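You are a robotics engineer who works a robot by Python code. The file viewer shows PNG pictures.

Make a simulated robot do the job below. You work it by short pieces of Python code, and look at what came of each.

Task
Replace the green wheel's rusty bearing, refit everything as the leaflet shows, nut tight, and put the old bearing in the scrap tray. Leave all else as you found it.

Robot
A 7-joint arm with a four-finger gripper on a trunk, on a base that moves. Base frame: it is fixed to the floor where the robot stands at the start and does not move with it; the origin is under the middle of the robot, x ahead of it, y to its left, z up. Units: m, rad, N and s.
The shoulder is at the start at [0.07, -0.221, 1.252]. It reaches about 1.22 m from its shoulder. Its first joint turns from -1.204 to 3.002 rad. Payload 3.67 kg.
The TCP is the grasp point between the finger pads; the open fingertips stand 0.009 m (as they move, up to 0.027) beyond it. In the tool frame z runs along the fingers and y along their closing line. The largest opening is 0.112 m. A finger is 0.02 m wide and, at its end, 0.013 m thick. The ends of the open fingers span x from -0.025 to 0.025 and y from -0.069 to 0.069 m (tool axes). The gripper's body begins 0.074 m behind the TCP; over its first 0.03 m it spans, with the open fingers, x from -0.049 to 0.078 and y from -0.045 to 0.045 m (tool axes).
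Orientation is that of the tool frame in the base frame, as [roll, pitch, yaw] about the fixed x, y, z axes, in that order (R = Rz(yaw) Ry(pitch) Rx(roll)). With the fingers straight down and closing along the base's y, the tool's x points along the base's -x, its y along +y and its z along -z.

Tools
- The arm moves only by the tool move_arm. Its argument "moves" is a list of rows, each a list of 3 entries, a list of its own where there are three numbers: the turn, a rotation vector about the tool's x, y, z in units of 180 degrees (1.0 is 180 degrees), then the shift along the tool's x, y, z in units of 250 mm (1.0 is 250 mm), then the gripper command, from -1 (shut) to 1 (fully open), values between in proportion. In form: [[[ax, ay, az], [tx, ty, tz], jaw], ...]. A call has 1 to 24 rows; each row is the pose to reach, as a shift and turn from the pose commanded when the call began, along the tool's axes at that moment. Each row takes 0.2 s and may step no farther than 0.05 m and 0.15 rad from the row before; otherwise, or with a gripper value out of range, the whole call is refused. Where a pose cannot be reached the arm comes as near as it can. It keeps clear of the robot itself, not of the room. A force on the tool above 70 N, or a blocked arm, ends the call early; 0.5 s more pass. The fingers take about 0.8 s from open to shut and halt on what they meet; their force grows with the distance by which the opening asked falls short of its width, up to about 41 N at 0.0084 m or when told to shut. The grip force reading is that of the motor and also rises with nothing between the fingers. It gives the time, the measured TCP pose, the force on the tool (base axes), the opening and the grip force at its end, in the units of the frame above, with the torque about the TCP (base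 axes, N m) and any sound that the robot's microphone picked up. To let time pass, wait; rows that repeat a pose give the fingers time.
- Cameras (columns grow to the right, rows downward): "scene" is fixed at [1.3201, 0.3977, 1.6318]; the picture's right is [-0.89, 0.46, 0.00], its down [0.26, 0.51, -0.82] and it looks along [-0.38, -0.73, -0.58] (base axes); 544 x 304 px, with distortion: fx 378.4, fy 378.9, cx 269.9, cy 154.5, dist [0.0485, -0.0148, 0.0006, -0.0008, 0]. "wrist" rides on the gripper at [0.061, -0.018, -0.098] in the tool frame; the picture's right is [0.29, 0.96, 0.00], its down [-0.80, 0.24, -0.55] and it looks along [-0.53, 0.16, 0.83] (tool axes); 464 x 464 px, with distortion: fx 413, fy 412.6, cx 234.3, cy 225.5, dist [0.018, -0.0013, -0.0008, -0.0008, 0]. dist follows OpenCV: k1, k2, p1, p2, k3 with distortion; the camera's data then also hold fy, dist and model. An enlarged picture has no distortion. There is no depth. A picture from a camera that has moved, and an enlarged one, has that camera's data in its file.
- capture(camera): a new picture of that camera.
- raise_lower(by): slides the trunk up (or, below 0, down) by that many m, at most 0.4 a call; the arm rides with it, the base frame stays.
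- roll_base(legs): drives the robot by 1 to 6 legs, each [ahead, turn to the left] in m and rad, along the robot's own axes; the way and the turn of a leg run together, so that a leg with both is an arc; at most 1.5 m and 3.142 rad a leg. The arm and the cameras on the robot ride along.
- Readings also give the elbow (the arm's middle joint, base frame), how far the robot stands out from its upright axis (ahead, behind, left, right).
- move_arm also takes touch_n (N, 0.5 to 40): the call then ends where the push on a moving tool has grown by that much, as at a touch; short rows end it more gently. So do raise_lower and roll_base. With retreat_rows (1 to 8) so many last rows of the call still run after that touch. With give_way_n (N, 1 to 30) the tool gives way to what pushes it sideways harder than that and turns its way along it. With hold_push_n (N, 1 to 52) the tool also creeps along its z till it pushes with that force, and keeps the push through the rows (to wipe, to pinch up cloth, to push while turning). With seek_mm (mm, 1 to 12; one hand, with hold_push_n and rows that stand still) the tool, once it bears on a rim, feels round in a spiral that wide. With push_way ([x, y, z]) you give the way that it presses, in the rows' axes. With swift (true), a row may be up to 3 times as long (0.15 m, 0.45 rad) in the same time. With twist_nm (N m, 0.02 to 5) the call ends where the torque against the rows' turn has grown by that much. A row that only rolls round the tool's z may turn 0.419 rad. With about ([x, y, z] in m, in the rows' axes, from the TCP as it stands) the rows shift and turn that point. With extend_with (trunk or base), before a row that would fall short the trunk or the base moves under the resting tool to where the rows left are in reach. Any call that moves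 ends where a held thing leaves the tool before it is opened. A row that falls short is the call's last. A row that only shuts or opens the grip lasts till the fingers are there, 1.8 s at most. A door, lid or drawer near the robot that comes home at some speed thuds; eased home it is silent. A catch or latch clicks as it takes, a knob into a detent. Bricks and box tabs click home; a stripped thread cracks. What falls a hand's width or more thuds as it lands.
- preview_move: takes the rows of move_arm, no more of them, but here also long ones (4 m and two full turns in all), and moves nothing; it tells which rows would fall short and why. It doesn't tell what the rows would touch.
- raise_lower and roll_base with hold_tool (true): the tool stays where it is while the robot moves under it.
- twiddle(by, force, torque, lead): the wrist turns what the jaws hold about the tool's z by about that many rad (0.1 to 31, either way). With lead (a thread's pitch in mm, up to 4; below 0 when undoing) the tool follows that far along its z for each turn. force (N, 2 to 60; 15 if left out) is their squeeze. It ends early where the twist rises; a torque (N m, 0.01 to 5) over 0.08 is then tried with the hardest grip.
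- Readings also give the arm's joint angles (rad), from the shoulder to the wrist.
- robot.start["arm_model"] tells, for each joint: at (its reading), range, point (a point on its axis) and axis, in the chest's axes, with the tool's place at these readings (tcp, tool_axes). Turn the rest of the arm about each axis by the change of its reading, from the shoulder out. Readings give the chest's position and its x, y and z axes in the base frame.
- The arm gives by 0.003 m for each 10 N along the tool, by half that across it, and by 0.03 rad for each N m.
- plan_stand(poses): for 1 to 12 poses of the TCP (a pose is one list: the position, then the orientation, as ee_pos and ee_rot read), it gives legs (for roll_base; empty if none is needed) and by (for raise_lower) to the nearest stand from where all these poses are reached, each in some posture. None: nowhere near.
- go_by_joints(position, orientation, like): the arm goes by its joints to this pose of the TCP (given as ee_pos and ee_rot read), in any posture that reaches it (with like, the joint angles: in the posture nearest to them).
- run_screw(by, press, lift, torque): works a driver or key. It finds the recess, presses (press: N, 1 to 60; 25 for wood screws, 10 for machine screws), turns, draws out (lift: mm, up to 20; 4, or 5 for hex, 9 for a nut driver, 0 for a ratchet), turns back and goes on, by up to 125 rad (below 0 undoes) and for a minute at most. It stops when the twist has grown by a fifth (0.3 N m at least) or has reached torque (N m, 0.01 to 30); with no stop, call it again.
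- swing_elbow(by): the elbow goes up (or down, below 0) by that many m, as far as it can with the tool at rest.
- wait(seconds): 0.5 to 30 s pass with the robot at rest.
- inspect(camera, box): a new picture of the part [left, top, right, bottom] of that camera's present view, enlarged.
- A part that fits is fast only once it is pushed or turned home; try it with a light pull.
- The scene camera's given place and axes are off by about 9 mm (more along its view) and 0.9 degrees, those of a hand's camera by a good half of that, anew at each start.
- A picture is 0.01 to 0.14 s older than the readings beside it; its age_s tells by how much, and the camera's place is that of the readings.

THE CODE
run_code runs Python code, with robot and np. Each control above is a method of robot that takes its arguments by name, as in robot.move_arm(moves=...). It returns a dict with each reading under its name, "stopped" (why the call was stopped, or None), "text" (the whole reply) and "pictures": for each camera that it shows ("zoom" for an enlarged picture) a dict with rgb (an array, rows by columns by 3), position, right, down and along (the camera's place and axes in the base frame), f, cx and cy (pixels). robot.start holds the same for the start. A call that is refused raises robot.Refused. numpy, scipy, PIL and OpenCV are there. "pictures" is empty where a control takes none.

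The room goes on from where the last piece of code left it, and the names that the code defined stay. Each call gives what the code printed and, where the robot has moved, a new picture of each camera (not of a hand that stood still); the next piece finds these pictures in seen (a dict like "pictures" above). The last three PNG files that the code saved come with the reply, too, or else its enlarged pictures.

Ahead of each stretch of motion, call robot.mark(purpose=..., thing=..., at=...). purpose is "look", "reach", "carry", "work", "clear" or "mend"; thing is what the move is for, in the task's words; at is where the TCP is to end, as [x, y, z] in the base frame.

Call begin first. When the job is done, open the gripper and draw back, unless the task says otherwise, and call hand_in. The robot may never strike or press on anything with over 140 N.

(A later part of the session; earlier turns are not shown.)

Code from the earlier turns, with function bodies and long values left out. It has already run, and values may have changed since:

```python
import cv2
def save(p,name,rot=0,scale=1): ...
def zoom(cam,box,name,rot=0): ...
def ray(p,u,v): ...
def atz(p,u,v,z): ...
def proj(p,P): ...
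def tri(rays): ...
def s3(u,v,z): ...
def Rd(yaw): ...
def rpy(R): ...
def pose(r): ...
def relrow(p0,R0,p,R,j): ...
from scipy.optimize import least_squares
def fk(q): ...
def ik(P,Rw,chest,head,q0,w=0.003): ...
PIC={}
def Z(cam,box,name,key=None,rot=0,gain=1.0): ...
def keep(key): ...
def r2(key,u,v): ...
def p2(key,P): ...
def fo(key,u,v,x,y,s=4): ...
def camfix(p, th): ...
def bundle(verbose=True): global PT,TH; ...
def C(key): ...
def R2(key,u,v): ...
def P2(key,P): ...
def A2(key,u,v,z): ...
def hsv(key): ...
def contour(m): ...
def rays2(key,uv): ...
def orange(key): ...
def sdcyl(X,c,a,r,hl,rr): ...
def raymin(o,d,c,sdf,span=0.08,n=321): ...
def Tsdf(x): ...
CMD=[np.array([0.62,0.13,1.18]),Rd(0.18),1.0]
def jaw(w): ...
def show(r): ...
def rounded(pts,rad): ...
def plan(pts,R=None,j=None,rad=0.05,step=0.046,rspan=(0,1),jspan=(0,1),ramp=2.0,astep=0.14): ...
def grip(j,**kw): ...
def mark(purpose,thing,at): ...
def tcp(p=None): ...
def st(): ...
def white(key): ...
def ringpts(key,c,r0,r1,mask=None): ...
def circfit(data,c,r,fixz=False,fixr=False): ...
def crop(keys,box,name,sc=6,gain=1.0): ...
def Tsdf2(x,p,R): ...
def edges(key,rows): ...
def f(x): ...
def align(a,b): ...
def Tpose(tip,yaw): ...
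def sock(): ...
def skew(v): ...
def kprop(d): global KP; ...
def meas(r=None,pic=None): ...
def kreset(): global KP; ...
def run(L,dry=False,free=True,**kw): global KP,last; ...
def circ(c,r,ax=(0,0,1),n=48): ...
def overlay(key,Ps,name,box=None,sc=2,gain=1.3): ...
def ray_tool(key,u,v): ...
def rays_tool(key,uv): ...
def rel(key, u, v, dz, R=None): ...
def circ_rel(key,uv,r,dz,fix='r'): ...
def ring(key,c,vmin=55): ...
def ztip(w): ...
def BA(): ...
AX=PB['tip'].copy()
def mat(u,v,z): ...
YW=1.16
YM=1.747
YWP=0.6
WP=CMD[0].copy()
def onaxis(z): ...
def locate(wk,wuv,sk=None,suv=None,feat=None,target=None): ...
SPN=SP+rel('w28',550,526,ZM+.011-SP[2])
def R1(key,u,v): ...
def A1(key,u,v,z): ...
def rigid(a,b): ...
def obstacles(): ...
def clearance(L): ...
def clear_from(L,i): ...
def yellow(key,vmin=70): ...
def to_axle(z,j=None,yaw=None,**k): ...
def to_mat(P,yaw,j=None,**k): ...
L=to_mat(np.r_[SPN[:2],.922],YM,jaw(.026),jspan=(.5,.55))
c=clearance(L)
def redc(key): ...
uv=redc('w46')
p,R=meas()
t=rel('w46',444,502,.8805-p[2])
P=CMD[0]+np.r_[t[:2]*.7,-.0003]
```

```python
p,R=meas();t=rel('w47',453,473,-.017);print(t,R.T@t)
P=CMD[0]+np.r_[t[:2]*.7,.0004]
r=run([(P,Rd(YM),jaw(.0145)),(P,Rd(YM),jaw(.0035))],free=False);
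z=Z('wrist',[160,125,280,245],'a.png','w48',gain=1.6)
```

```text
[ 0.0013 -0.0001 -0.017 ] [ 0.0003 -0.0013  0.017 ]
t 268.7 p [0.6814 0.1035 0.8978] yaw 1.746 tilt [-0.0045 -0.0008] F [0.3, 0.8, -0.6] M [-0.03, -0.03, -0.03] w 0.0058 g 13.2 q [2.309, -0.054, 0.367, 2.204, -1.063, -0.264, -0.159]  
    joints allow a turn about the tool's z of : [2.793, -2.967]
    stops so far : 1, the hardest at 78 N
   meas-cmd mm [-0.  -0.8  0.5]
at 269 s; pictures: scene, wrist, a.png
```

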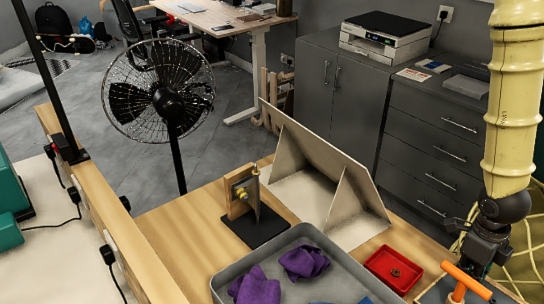

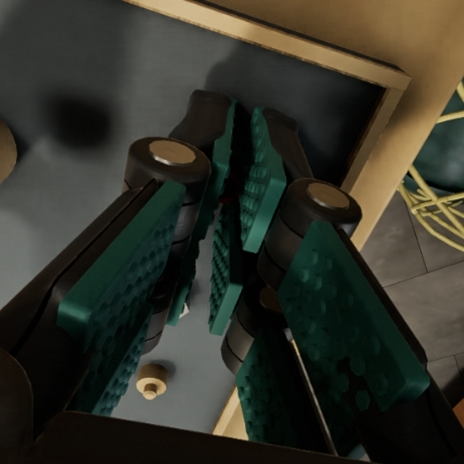

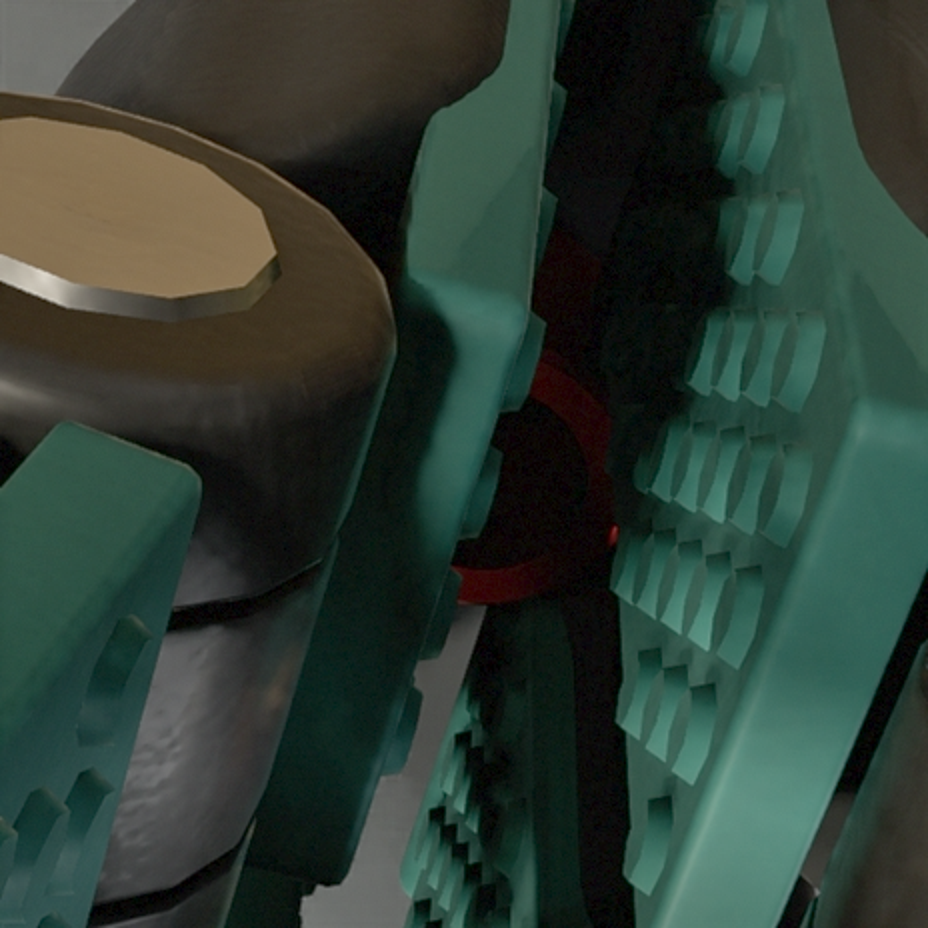

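```python
L=to_axle(1.116);run(L,dry=True);c=clearance(L)
if min(c['leaflet'],c['Tbar'])>.015:
    mark('carry','red spacer onto the axle',onaxis(1.0806))
    r=run(L);st()
    z=Z('scene',[212,124,302,174],'a.png','s49')
    z=Z('wrist',[160,105,280,225],'b.png','w49',gain=1.5)
```

```text
21 every row is in reach
clearance {'leaflet': 0.038, 'Tbar': 0.026, 'axle': 0.006, 'bin': 0.143}
t 274.0 p [ 1.0248 -0.2838  1.1158] yaw 1.167 tilt [0.0036 0.0017] F [0.5, -0.4, -0.2] M [0.0, 0.0, 0.02] w 0.0058 g 12.8 q [2.471, 0.724, 0.232, 1.55, -0.827, -1.075, -0.738]  
    joints allow a turn about the tool's z of : [5.061, -2.443]
    stops so far : 1, the hardest at 78 N
   meas-cmd mm [-0.6  0.6  0.1] mrad [ 1.  -4.   6.8] -> corr [-0.1  0.2  0.1  0.1 -0.5  0.4]
TCP [ 1.024  -0.285   1.1165] yaw 1.1669 tilt [0.0044 0.0004] err mm [-0.8991 -0.0885  0.3639]
at 274 s; pictures: scene, wrist, a.png, b.png
```

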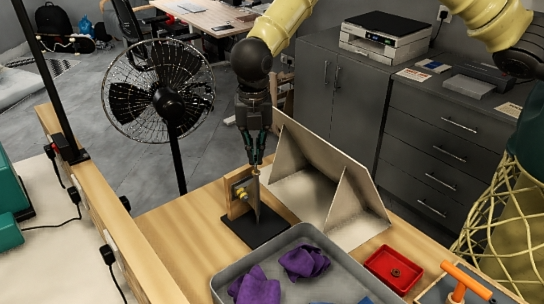

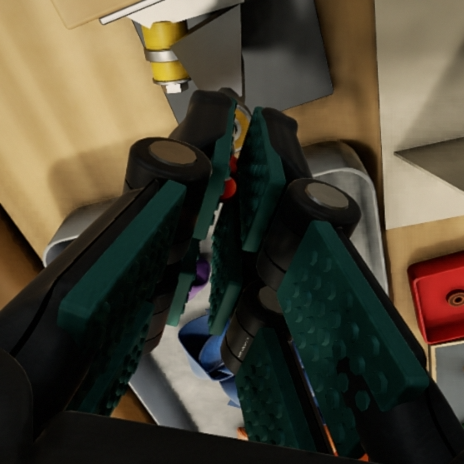

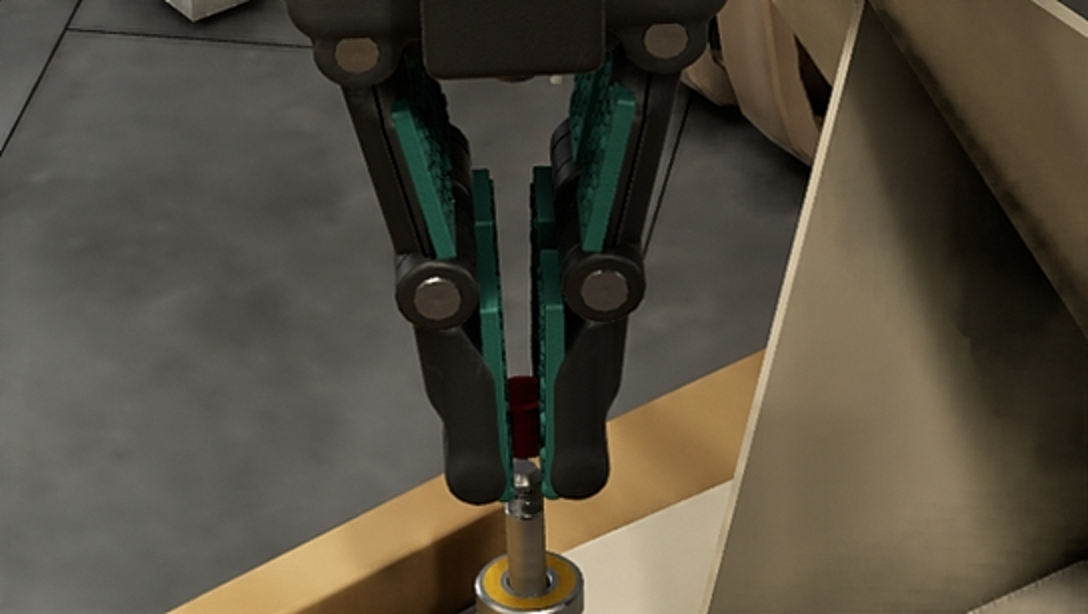

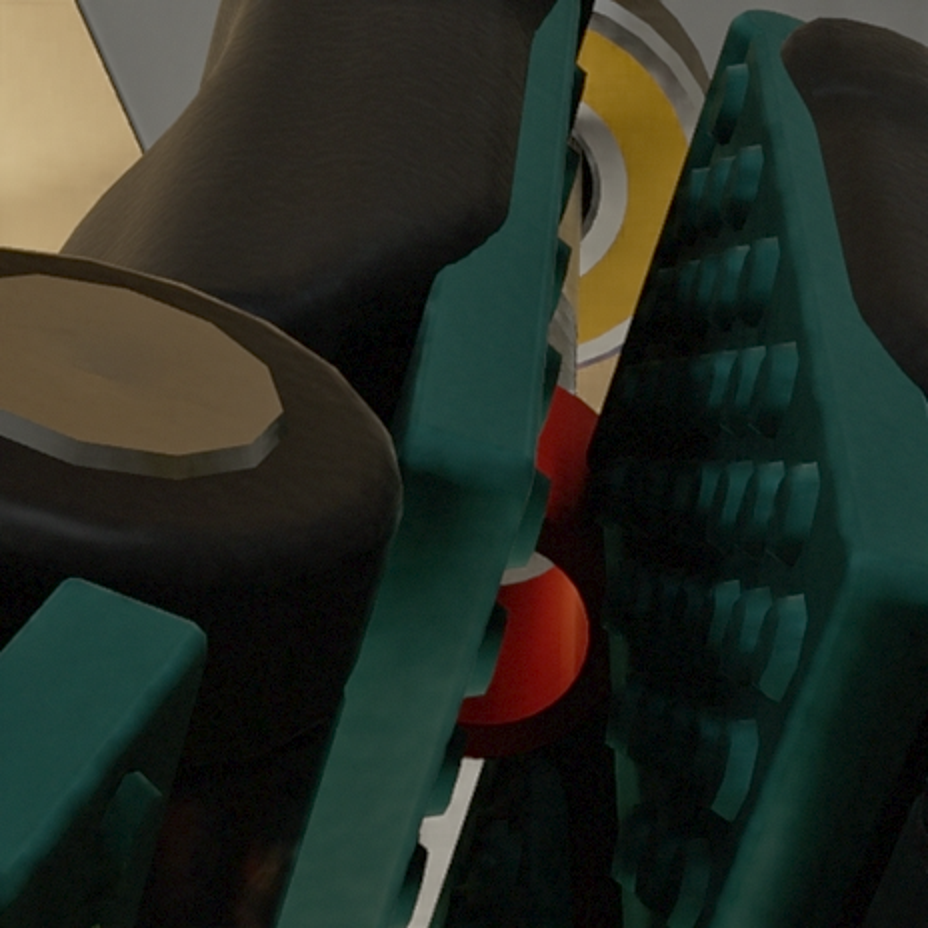

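```python
x=locate('w49',(514,188),'s49',(511.5,48),target=onaxis(1.0519))
P=CMD[0]+np.r_[(AX-x)[:2]*.6+(AX-CMD[0])[:2]*.4,0]
L=[(np.r_[P[:2],z],Rd(YW),CMD[2]) for z in [1.114,1.112,1.110,1.1085,1.107,1.105,1.102,1.098,1.093,1.088,1.0845,1.0825,1.081,1.0795,1.078,1.077]]
r=run(L,touch_n=4);st()
z=Z('scene',[212,134,302,184],'a.png','s50')
z=Z('wrist',[160,125,280,245],'b.png','w50',gain=1.5)
```

```text
TCP [ 1.025  -0.2842  1.116 ] to axle mm [ 0.0192 -0.7956] cmd [ 1.0249 -0.2849  1.1161]
t 276.6 p [ 1.0245 -0.2838  1.0936] yaw 1.167 tilt [0.0054 0.001 ] F [-0.1, -0.1, 0.4] M [-0.03, -0.02, -0.03] w 0.0058 g 13.4 q [2.447, 0.723, 0.225, 1.555, -0.831, -1.042, -0.735] STOP stopped in row 11: the force on the tool changed by as much as was asked; the commanded pose now lies on the row's line, as far along as the tool got
    joints allow a turn about the tool's z of : [5.061, -2.443]
    stops so far : 1, the hardest at 78 N
    stopped in row 11 : the force on the tool changed by as much as was asked; the commanded pose now lies on the row's line, as far along as the tool got
   meas-cmd mm [-0.9  1.6  0. ] mrad [ 0.5 -3.7  6.7] -> corr [-0.2  0.4  0.   0.1 -0.5  2. ]
TCP [ 1.0237 -0.2838  1.0937] yaw 1.1667 tilt [0.002 0.   ] err mm [-1.0897  1.1809  0.0536]
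at 277 s; pictures: scene, wrist, a.png, b.png
```

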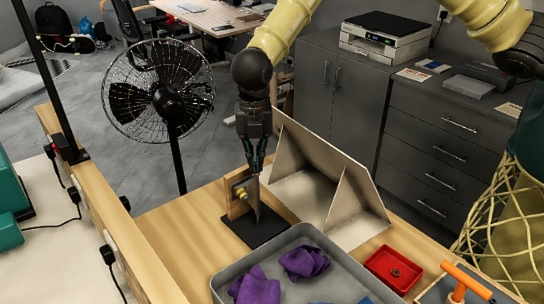

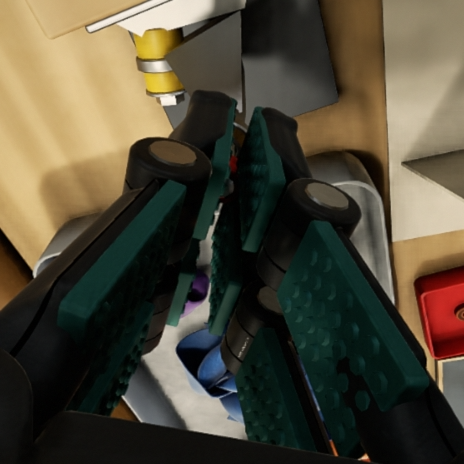

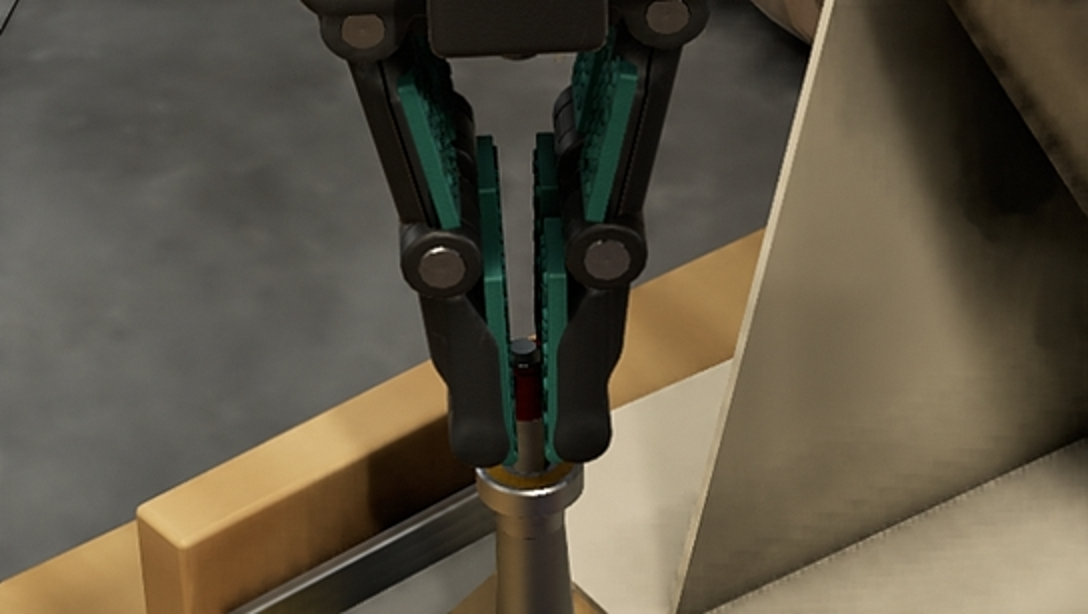

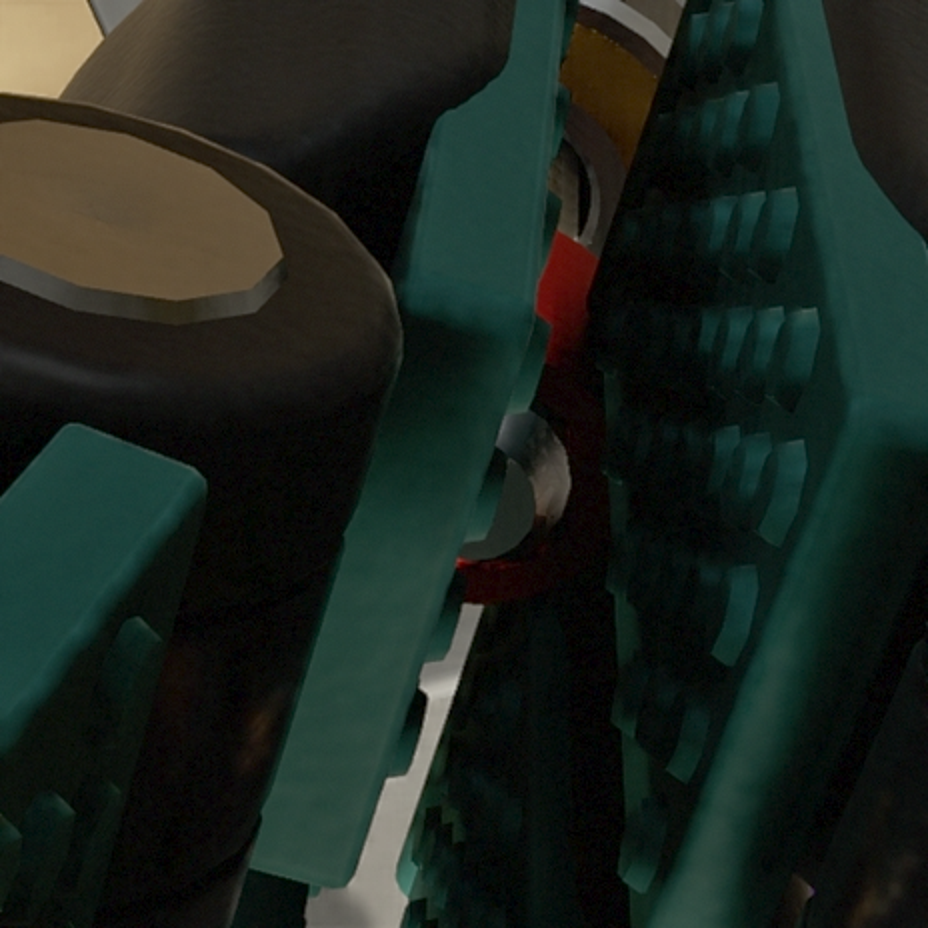

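```python
P=CMD[0]+[.0005,-.0004,0]
L=[(np.r_[P[:2],z],Rd(YW),CMD[2]) for z in [1.093,1.091,1.088,1.0845,1.0825,1.081,1.0795,1.078,1.077]]
r=run(L,touch_n=5);st()
z=Z('scene',[212,134,302,184],'a.png','s51')
```

```text
t 279.1 p [ 1.0263 -0.2858  1.0804] yaw 1.158 tilt [0.0011 0.0039] F [-1.8, 1.4, 1.1] M [0.04, 0.05, -0.01] w 0.0058 g 13.2 q [2.428, 0.723, 0.22, 1.555, -0.829, -1.019, -0.73] STOP stopped in row 9: the force on the tool changed by as much as was asked; the commanded pose now lies on the row's line, as far along as the tool got
    joints allow a turn about the tool's z of : [5.061, -2.443]
    stops so far : 1, the hardest at 78 N
    stopped in row 9 : the force on the tool changed by as much as was asked; the commanded pose now lies on the row's line, as far along as the tool got
   meas-cmd mm [-0.  -0.4  0. ] mrad [ 3.3 -1.3 -1.4] -> corr [-0.  -0.1  0.   0.4 -0.2 -0.6]
TCP [ 1.0242 -0.2858  1.0803] yaw 1.1596 tilt [0.0015 0.0027] err mm [-1.0757 -0.2829 -0.0552]
at 279 s; pictures: scene, wrist, a.png
```

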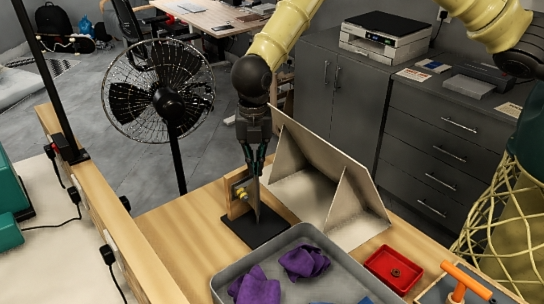

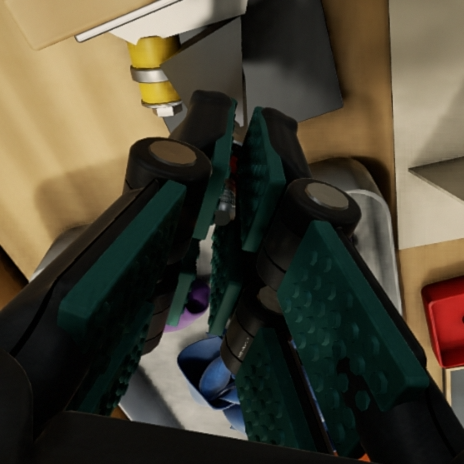

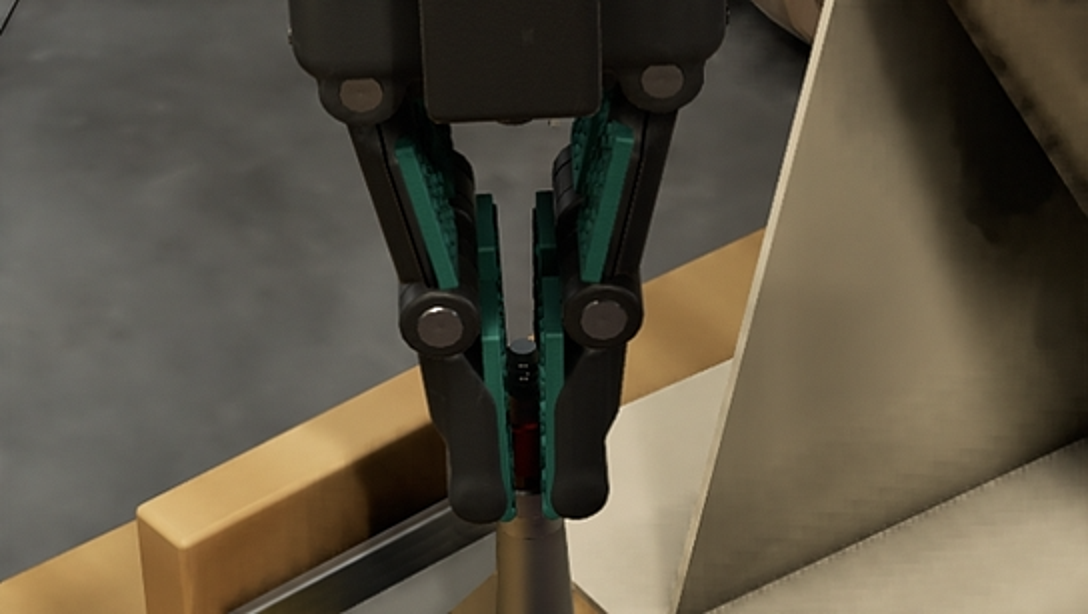

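```python
mark('clear','red spacer',onaxis(1.15))
r=grip(jaw(.022))
L=to_mat(np.r_[WP[:2],.94],YWP,jaw(.072),jspan=(.3,.7));run(L,dry=True);c=clearance(L)
if min(c['leaflet'],c['Tbar'])>.015:
    mark('reach','green wheel',WP)
    r=run(L);st()
    z=Z('wrist',[140,50,320,230],'a.png','w52',gain=1.1)
    z=Z('scene',[212,142,302,192],'b.png','s52')
    crop(['s22','s52'],[440,220,620,440],'b.png',6,1.2)
```

```text
t 279.9 p [ 1.0243 -0.2872  1.0794] yaw 1.158 tilt [-0.002  0.002] F [-0.7, 0.1, -0.1] M [-0.01, -0.01, -0.02] w 0.0219 g 0.1 q [2.428, 0.721, 0.22, 1.553, -0.829, -1.023, -0.731]  
    mean force : [-0.25, 0.64, 0.34]
    joints allow a turn about the tool's z of : [5.061, -2.443]
    stops so far : 1, the hardest at 78 N
   meas-cmd mm [-0.8 -1.3 -1.1] mrad [ 0.1  2.6 -2.2] -> corr [-0.2 -0.3 -0.5 -0.   0.3 -0.7]
24 every row is in reach
clearance {'leaflet': 0.053, 'Tbar': 0.025, 'axle': -0.004, 'bin': 0.059}
t 285.8 p [0.7283 0.2744 0.9393] yaw 0.598 tilt [ 0.0023 -0.0016] F [0.2, -0.5, -0.7] M [0.0, 0.0, -0.01] w 0.0703 g 0.0 q [2.33, -0.26, 0.469, 1.873, -0.387, -0.469, 0.506]  
    joints allow a turn about the tool's z of : [0.175, -4.189]
    stops so far : 1, the hardest at 78 N
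   meas-cmd mm [-1.9 -1.5  0.2] mrad [-1.4 -1.2 -2.9] -> corr [-1.5 -0.9  0.1 -0.1  0.2  2.5]
TCP [0.7285 0.2737 0.9411] yaw 0.5966 tilt [ 0.0001 -0.0012] err mm [-0.2442 -0.9561  1.0712]
at 286 s; pictures: scene, wrist, a.png, b.png
```

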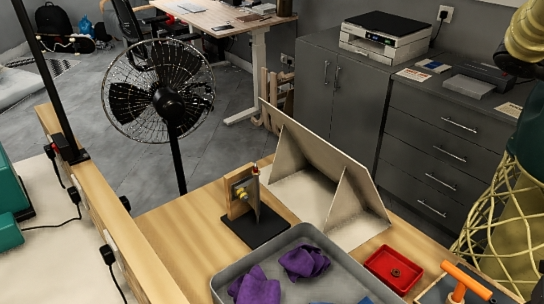

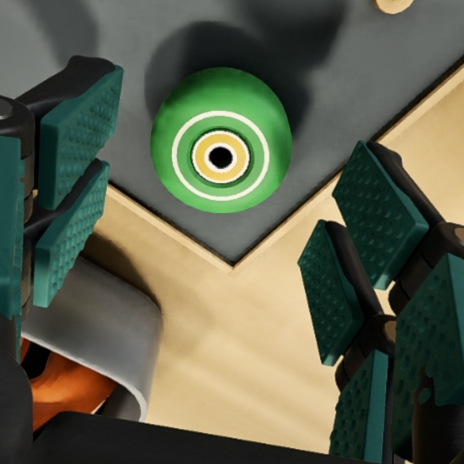

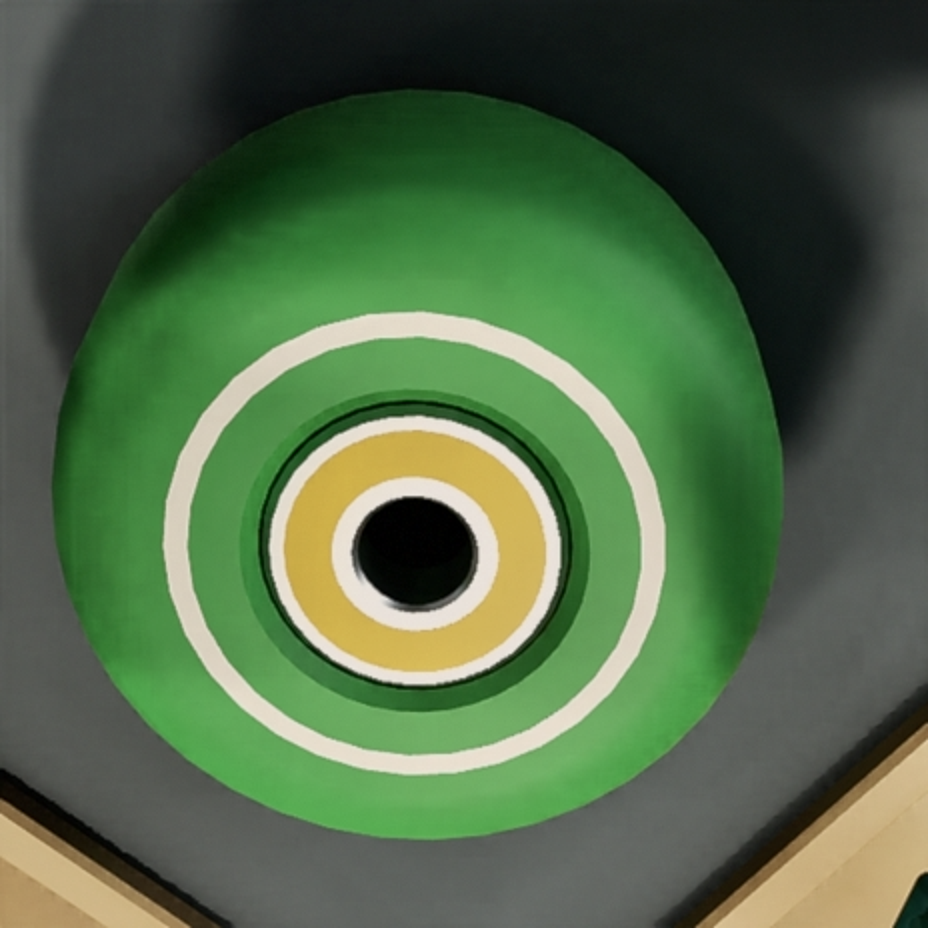

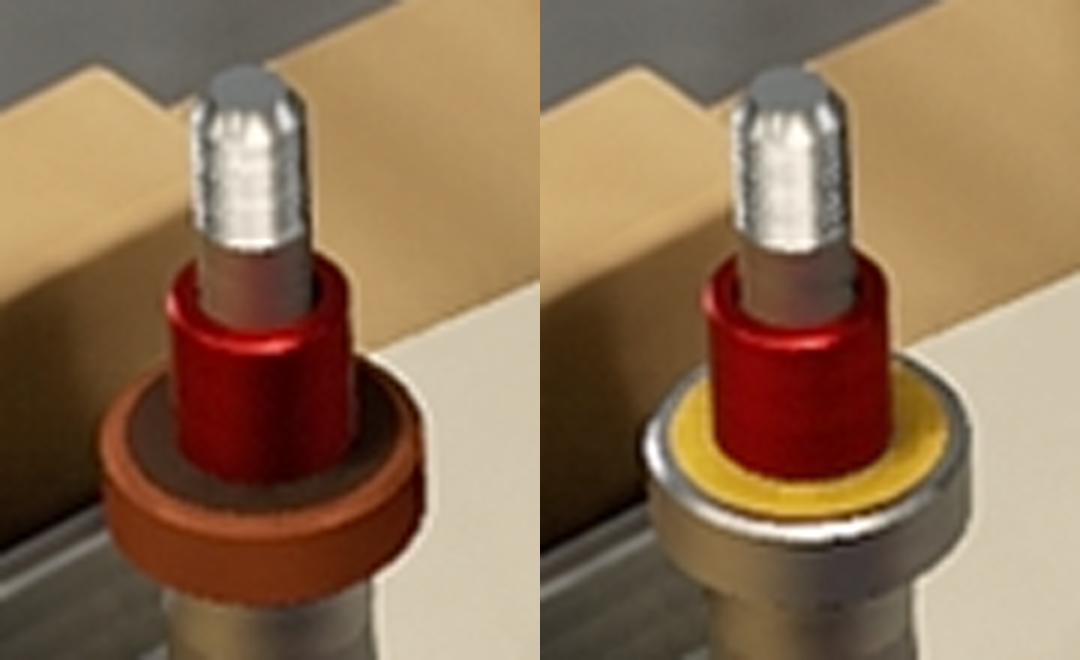

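```python
p,R=meas();uv=ring('w52',[WP[0],WP[1],.8975],120);x,e_=circ_rel('w52',uv,.0169,.8975-p[2],fix='z');print(x,e_)
P=np.r_[(CMD[0][:2]+p[:2])/2+x[:2],.8985];print(P)
L=plan([P+[0,0,.028],P],Rd(YWP),jaw(.064),rad=.01,step=.016,ramp=1.5)+[(P,Rd(YWP),jaw(.058)),(P,Rd(YWP),jaw(.046))]
r=run(L,free=False);st()
z=Z('wrist',[120,120,340,340],'b.png','w53',gain=1.3)
```

```text
[0.0025 0.0005 0.0168] 0.4593647511588316
[0.7311 0.2748 0.8985]
t 288.3 p [0.7312 0.2753 0.9   ] yaw 0.597 tilt [-0.0009  0.0013] F [-0.4, 0.1, 0.3] M [0.0, -0.01, 0.02] w 0.053 g 24.2 q [2.265, -0.288, 0.436, 1.845, -0.391, -0.426, 0.506]  
    mean force : [0.14, -0.08, 0.65]
    joints allow a turn about the tool's z of : [0.0, -4.189]
    stops so far : 1, the hardest at 78 N
   meas-cmd mm [0.5 0.6 2.1]
TCP [0.732  0.2754 0.9012] yaw 0.5978 tilt [-0.0028 -0.    ] err mm [0.9045 0.6446 2.6864]
at 288 s; pictures: scene, wrist, b.png
```

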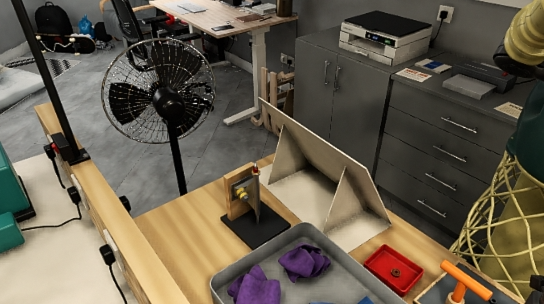

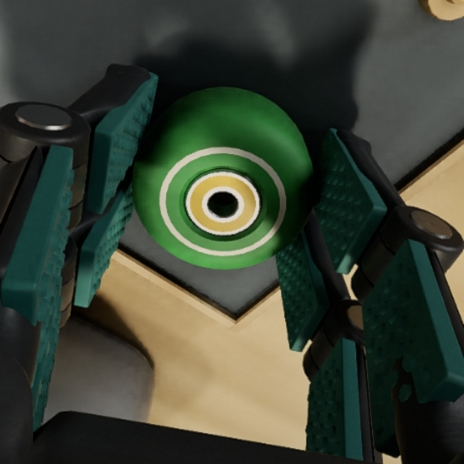

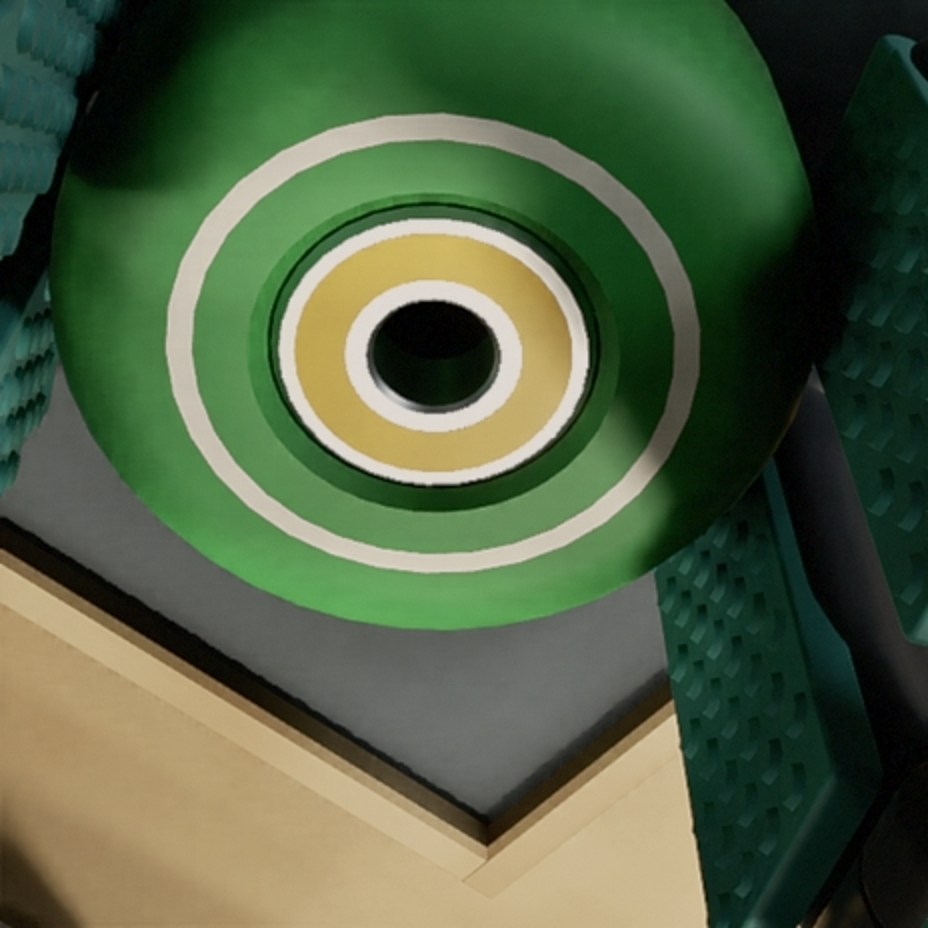

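```python
def ring_tool(key,vmin=70):
    h=hsv(key);m=(h[...,1]<85)&(h[...,2]>vmin);v,u=np.nonzero(m);uv=np.c_[u,v]*2+.5
    o,d=rays_tool(key,uv);c=np.array([0.001,0,.002])
    for w in (.004,.002):
        X=o+d*((c[2]-o[2])/d[:,2])[:,None];dd=d[np.abs(np.linalg.norm(X[:,:2]-c[:2],axis=1)-.0169)<w]
        def f(x):
            X=o+dd*((x[2]-o[2])/dd[:,2])[:,None];return (np.linalg.norm(X[:,:2]-x[:2],axis=1)-.0169)*100/(x[2]-o[2])
        c=least_squares(f,c,x_scale=.001).x
    return c
for k in ['w20','w21','w22','w53']: print(k,ring_tool(k,55))
L=plan([np.r_[CMD[0][:2],1.19],onaxis(1.21),onaxis(1.122)],Rd(YW),None,rad=[.15,.06],rspan=(.3,.85),ramp=3);run(L,dry=True);c=clearance(L)
if min(c['leaflet'],c['Tbar'])>.012:
    mark('carry','green wheel onto the axle',onaxis(1.0745))
    r=run(L);st()
    z=Z('scene',[212,130,302,180],'a.png','s54')
    z=Z('wrist',[120,120,340,340],'b.png','w54',gain=1.3);print(ring_tool('w54',55))
```

```text
w20 [-0.0008  0.0003  0.0013]
w21 [-0.0008  0.0003  0.0013]
w22 [-0.0009  0.0002  0.0013]
w53 [0.0016 0.0001 0.0041]
24 every row is in reach
clearance {'leaflet': 0.056, 'Tbar': 0.036, 'axle': 0.012, 'bin': 0.055}
t 294.0 p [ 1.027  -0.2837  1.1224] yaw 1.158 tilt [0.0032 0.0008] F [-0.1, 0.7, -1.6] M [0.02, -0.02, -0.02] w 0.053 g 24.6 q [2.475, 0.716, 0.232, 1.539, -0.815, -1.086, -0.735]  
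    joints allow a turn about the tool's z of : [4.887, -2.443]
    stops so far : 1, the hardest at 78 N
   meas-cmd mm [1.6 1.5 0.2] mrad [ 0.6 -2.4 -1.8] -> corr [ 0.4  0.3  0.1 -0.2  0.   0.4]
TCP [ 1.026  -0.2834  1.122 ] yaw 1.1588 tilt [0.0017 0.0004] err mm [ 0.6899  1.2626 -0.0488]
[0.0014 0.0001 0.0041]
at 294 s; pictures: scene, wrist, a.png, b.png
```

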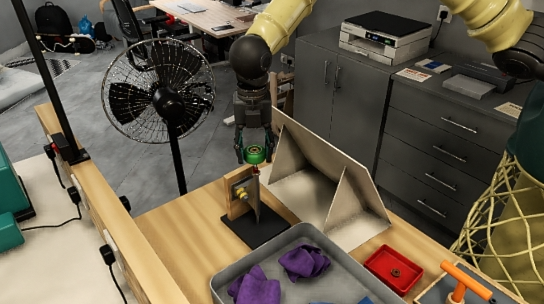

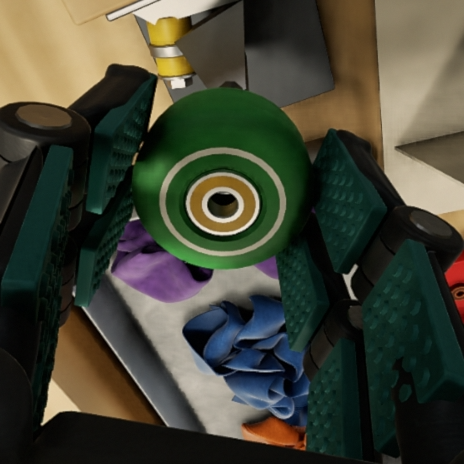

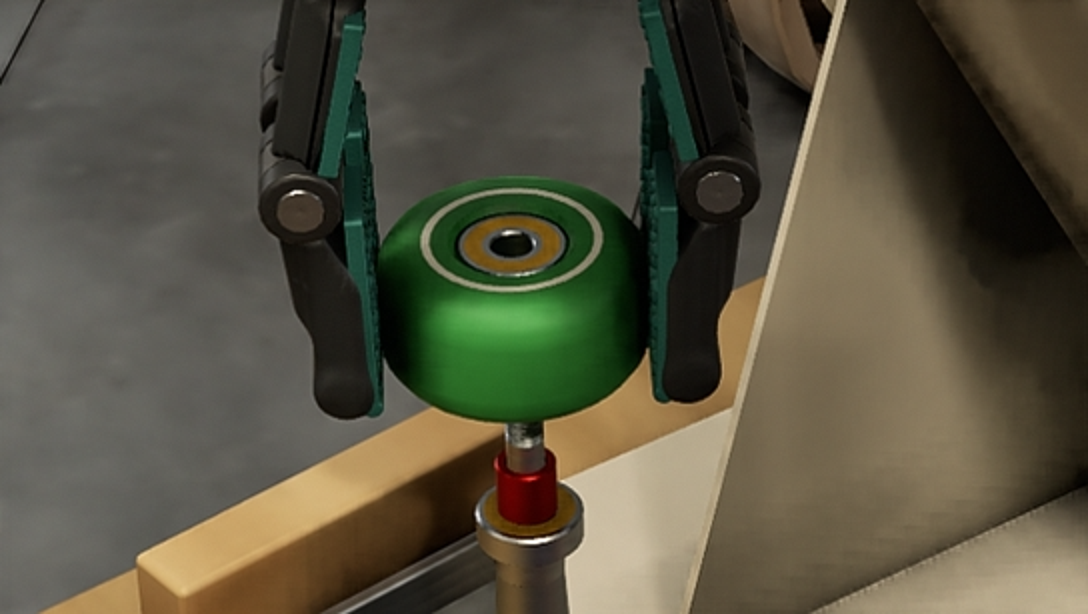

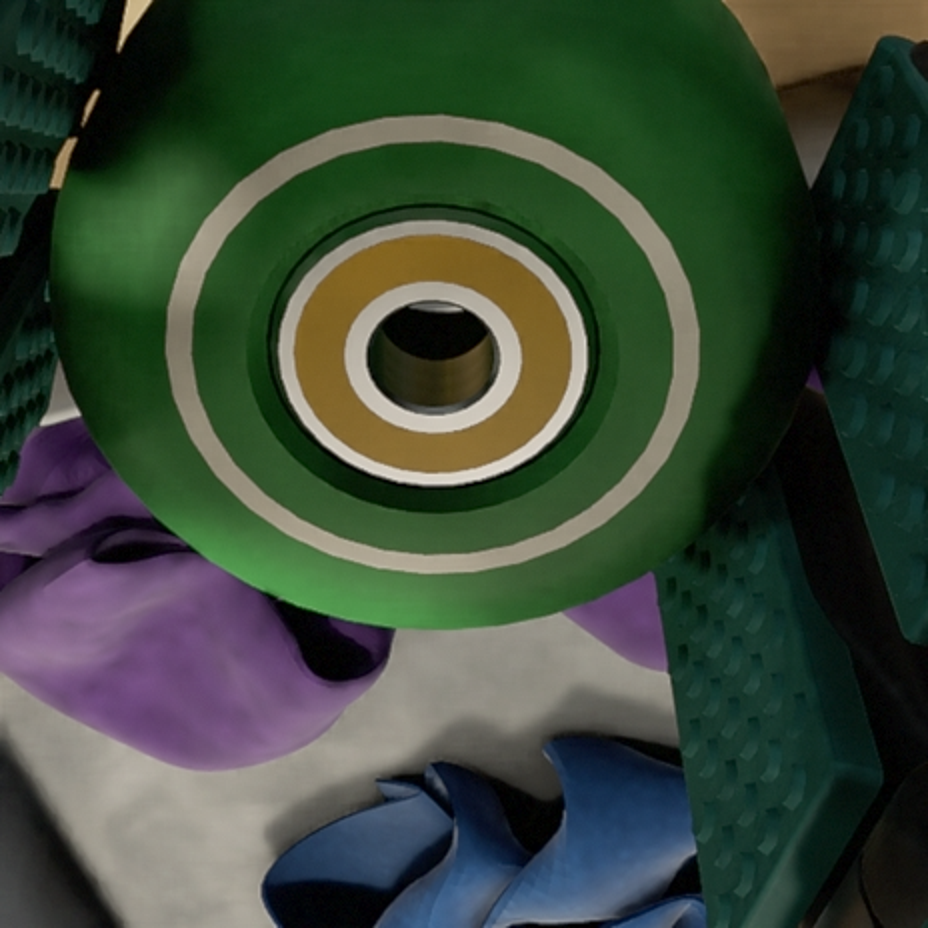

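```python
P=np.array([1.0255,-0.2839,1.094])
L=[(np.r_[P[:2],z],Rd(YW),CMD[2]) for z in [1.119,1.114,1.109,1.104,1.099,1.096,1.094]]
r=run(L,touch_n=4);st()
z=Z('scene',[212,130,302,180],'a.png','s55')
z=Z('wrist',[175,155,271,251],'b.png','w55',gain=1.6)
```

```text
t 295.7 p [ 1.0259 -0.2829  1.0952] yaw 1.158 tilt [0.0009 0.0007] F [-0.3, 0.1, -0.8] M [-0.03, 0.0, -0.01] w 0.053 g 24.1 q [2.445, 0.717, 0.223, 1.553, -0.824, -1.042, -0.73]  
    joints allow a turn about the tool's z of : [4.887, -2.443]
    stops so far : 1, the hardest at 78 N
   meas-cmd mm [-0.3  0.9  0.4] mrad [ 1.  -1.3 -2.4] -> corr [-0.1  0.2  0.1 -0.  -0.1 -0.1]
TCP [ 1.0245 -0.283   1.0936] yaw 1.1576 tilt [0.0017 0.0013] err mm [-0.9124  0.696  -0.5075]
at 296 s; pictures: scene, wrist, a.png, b.png
```

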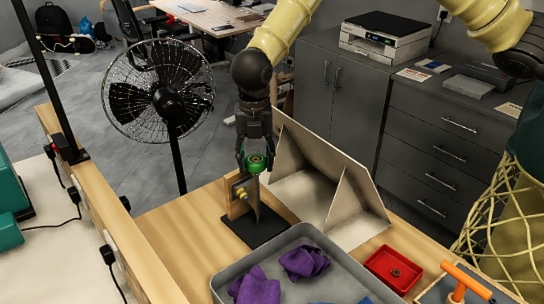

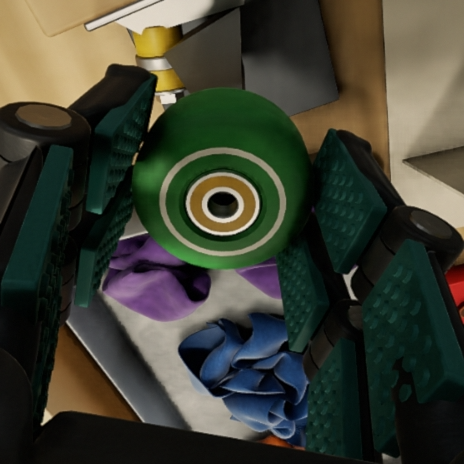

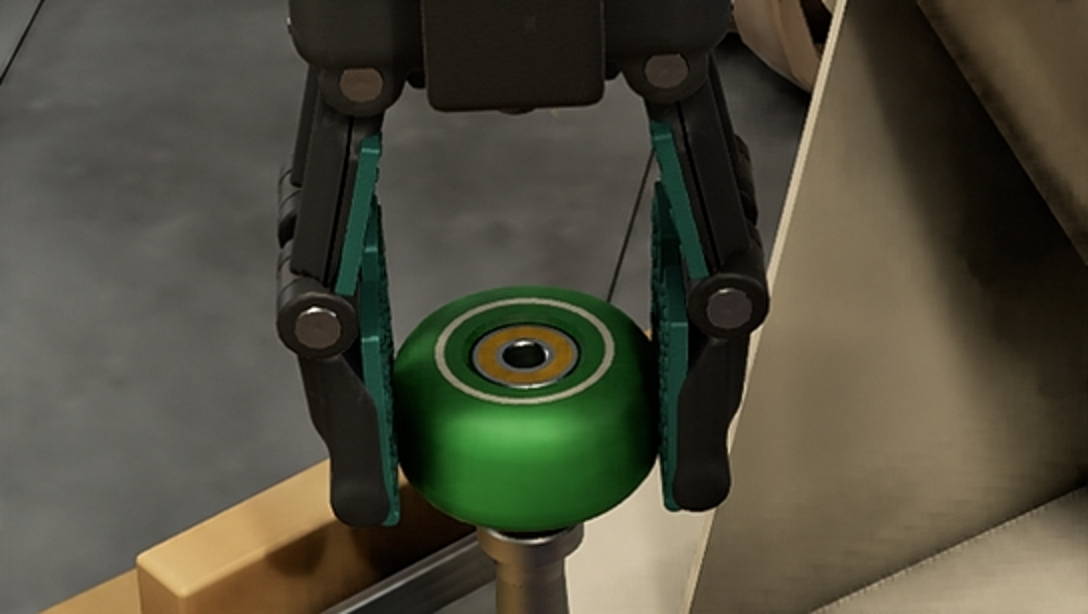

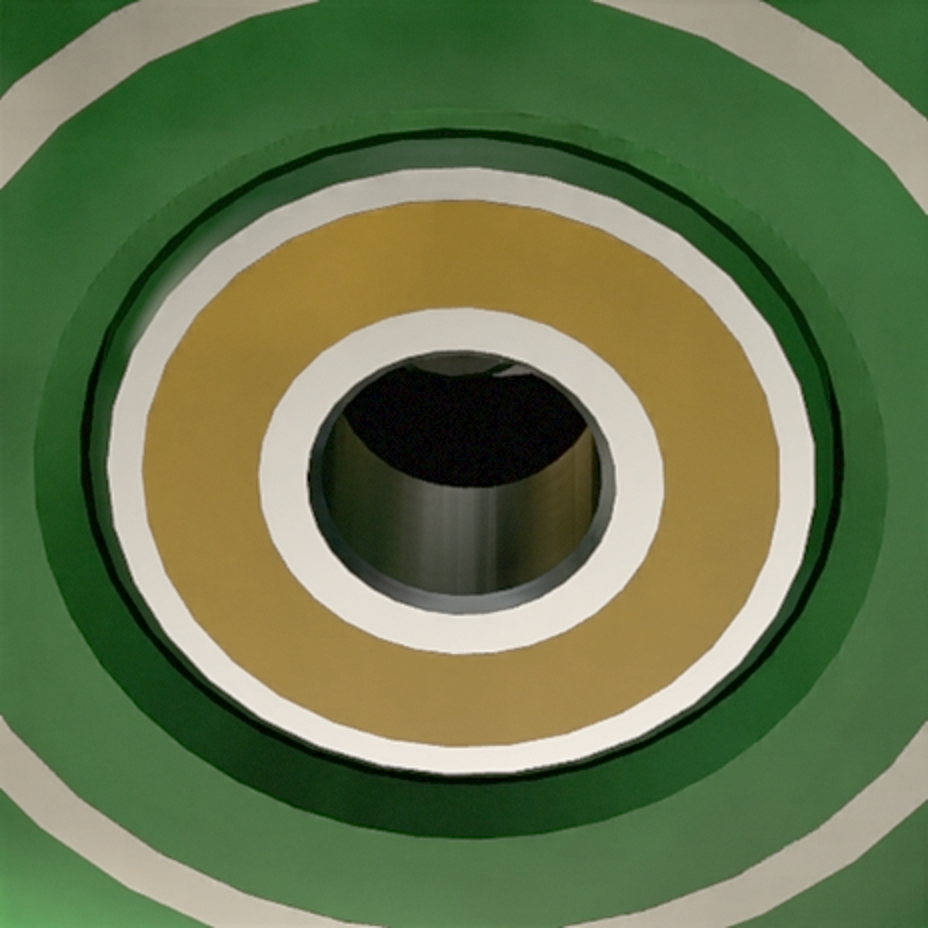

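```python
x=locate('w55',(452,302),'s55',(514,77))
p,R=meas();WT=ring_tool('w54',55);print('ring centre - axle',(x+R@WT-AX)*1000)
print('scene',(A2('s55',524.5,350,x[2]-WT[2])-AX)*1000)
b=rel('w55',461,480,-WT[2]-.0014);t=rel('w55',452,302,AX[2]-x[2]);print('bearing-axle',(b-t)*1000)
```

```text
TCP [ 1.0252 -0.283   1.0948] to axle mm [-0.2028 -2.0016] cmd [ 1.0254 -0.2837  1.0941]
ring centre - axle [-0.4448  0.7322 10.3815]
scene [-1.1279  0.0478 10.3837]
bearing-axle [-0.4257  1.0831  8.9837]
at 296 s; pictures: none, as the robot has not moved
```

```python
P=CMD[0]+[.0004,-.0005,0]
L=[(np.r_[P[:2],z],Rd(YW),CMD[2]) for z in [1.0938,1.093,1.092,1.0905,1.089,1.0875]]
r=run(L,touch_n=5);st()
z=Z('scene',[212,130,302,180],'a.png','s56')
z=Z('wrist',[175,155,271,251],'b.png','w56',gain=1.6)
```

```text
t 297.3 p [ 1.0254 -0.284   1.088 ] yaw 1.158 tilt [0.0013 0.0016] F [0.3, 0.5, 0.1] M [-0.01, 0.05, -0.01] w 0.053 g 24.7 q [2.438, 0.717, 0.222, 1.553, -0.826, -1.031, -0.73]  
    joints allow a turn about the tool's z of : [5.061, -2.443]
    stops so far : 1, the hardest at 78 N
   meas-cmd mm [-0.4  0.2  0.6] mrad [ 1.1 -1.1 -3. ] -> corr [-0.1  0.   0.1 -0.  -0.1 -0.2]
TCP [ 1.0254 -0.284   1.0882] yaw 1.1564 tilt [0.001  0.0005] err mm [-0.3284  0.1789  0.6109]
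at 297 s; pictures: scene, wrist, a.png, b.png
```

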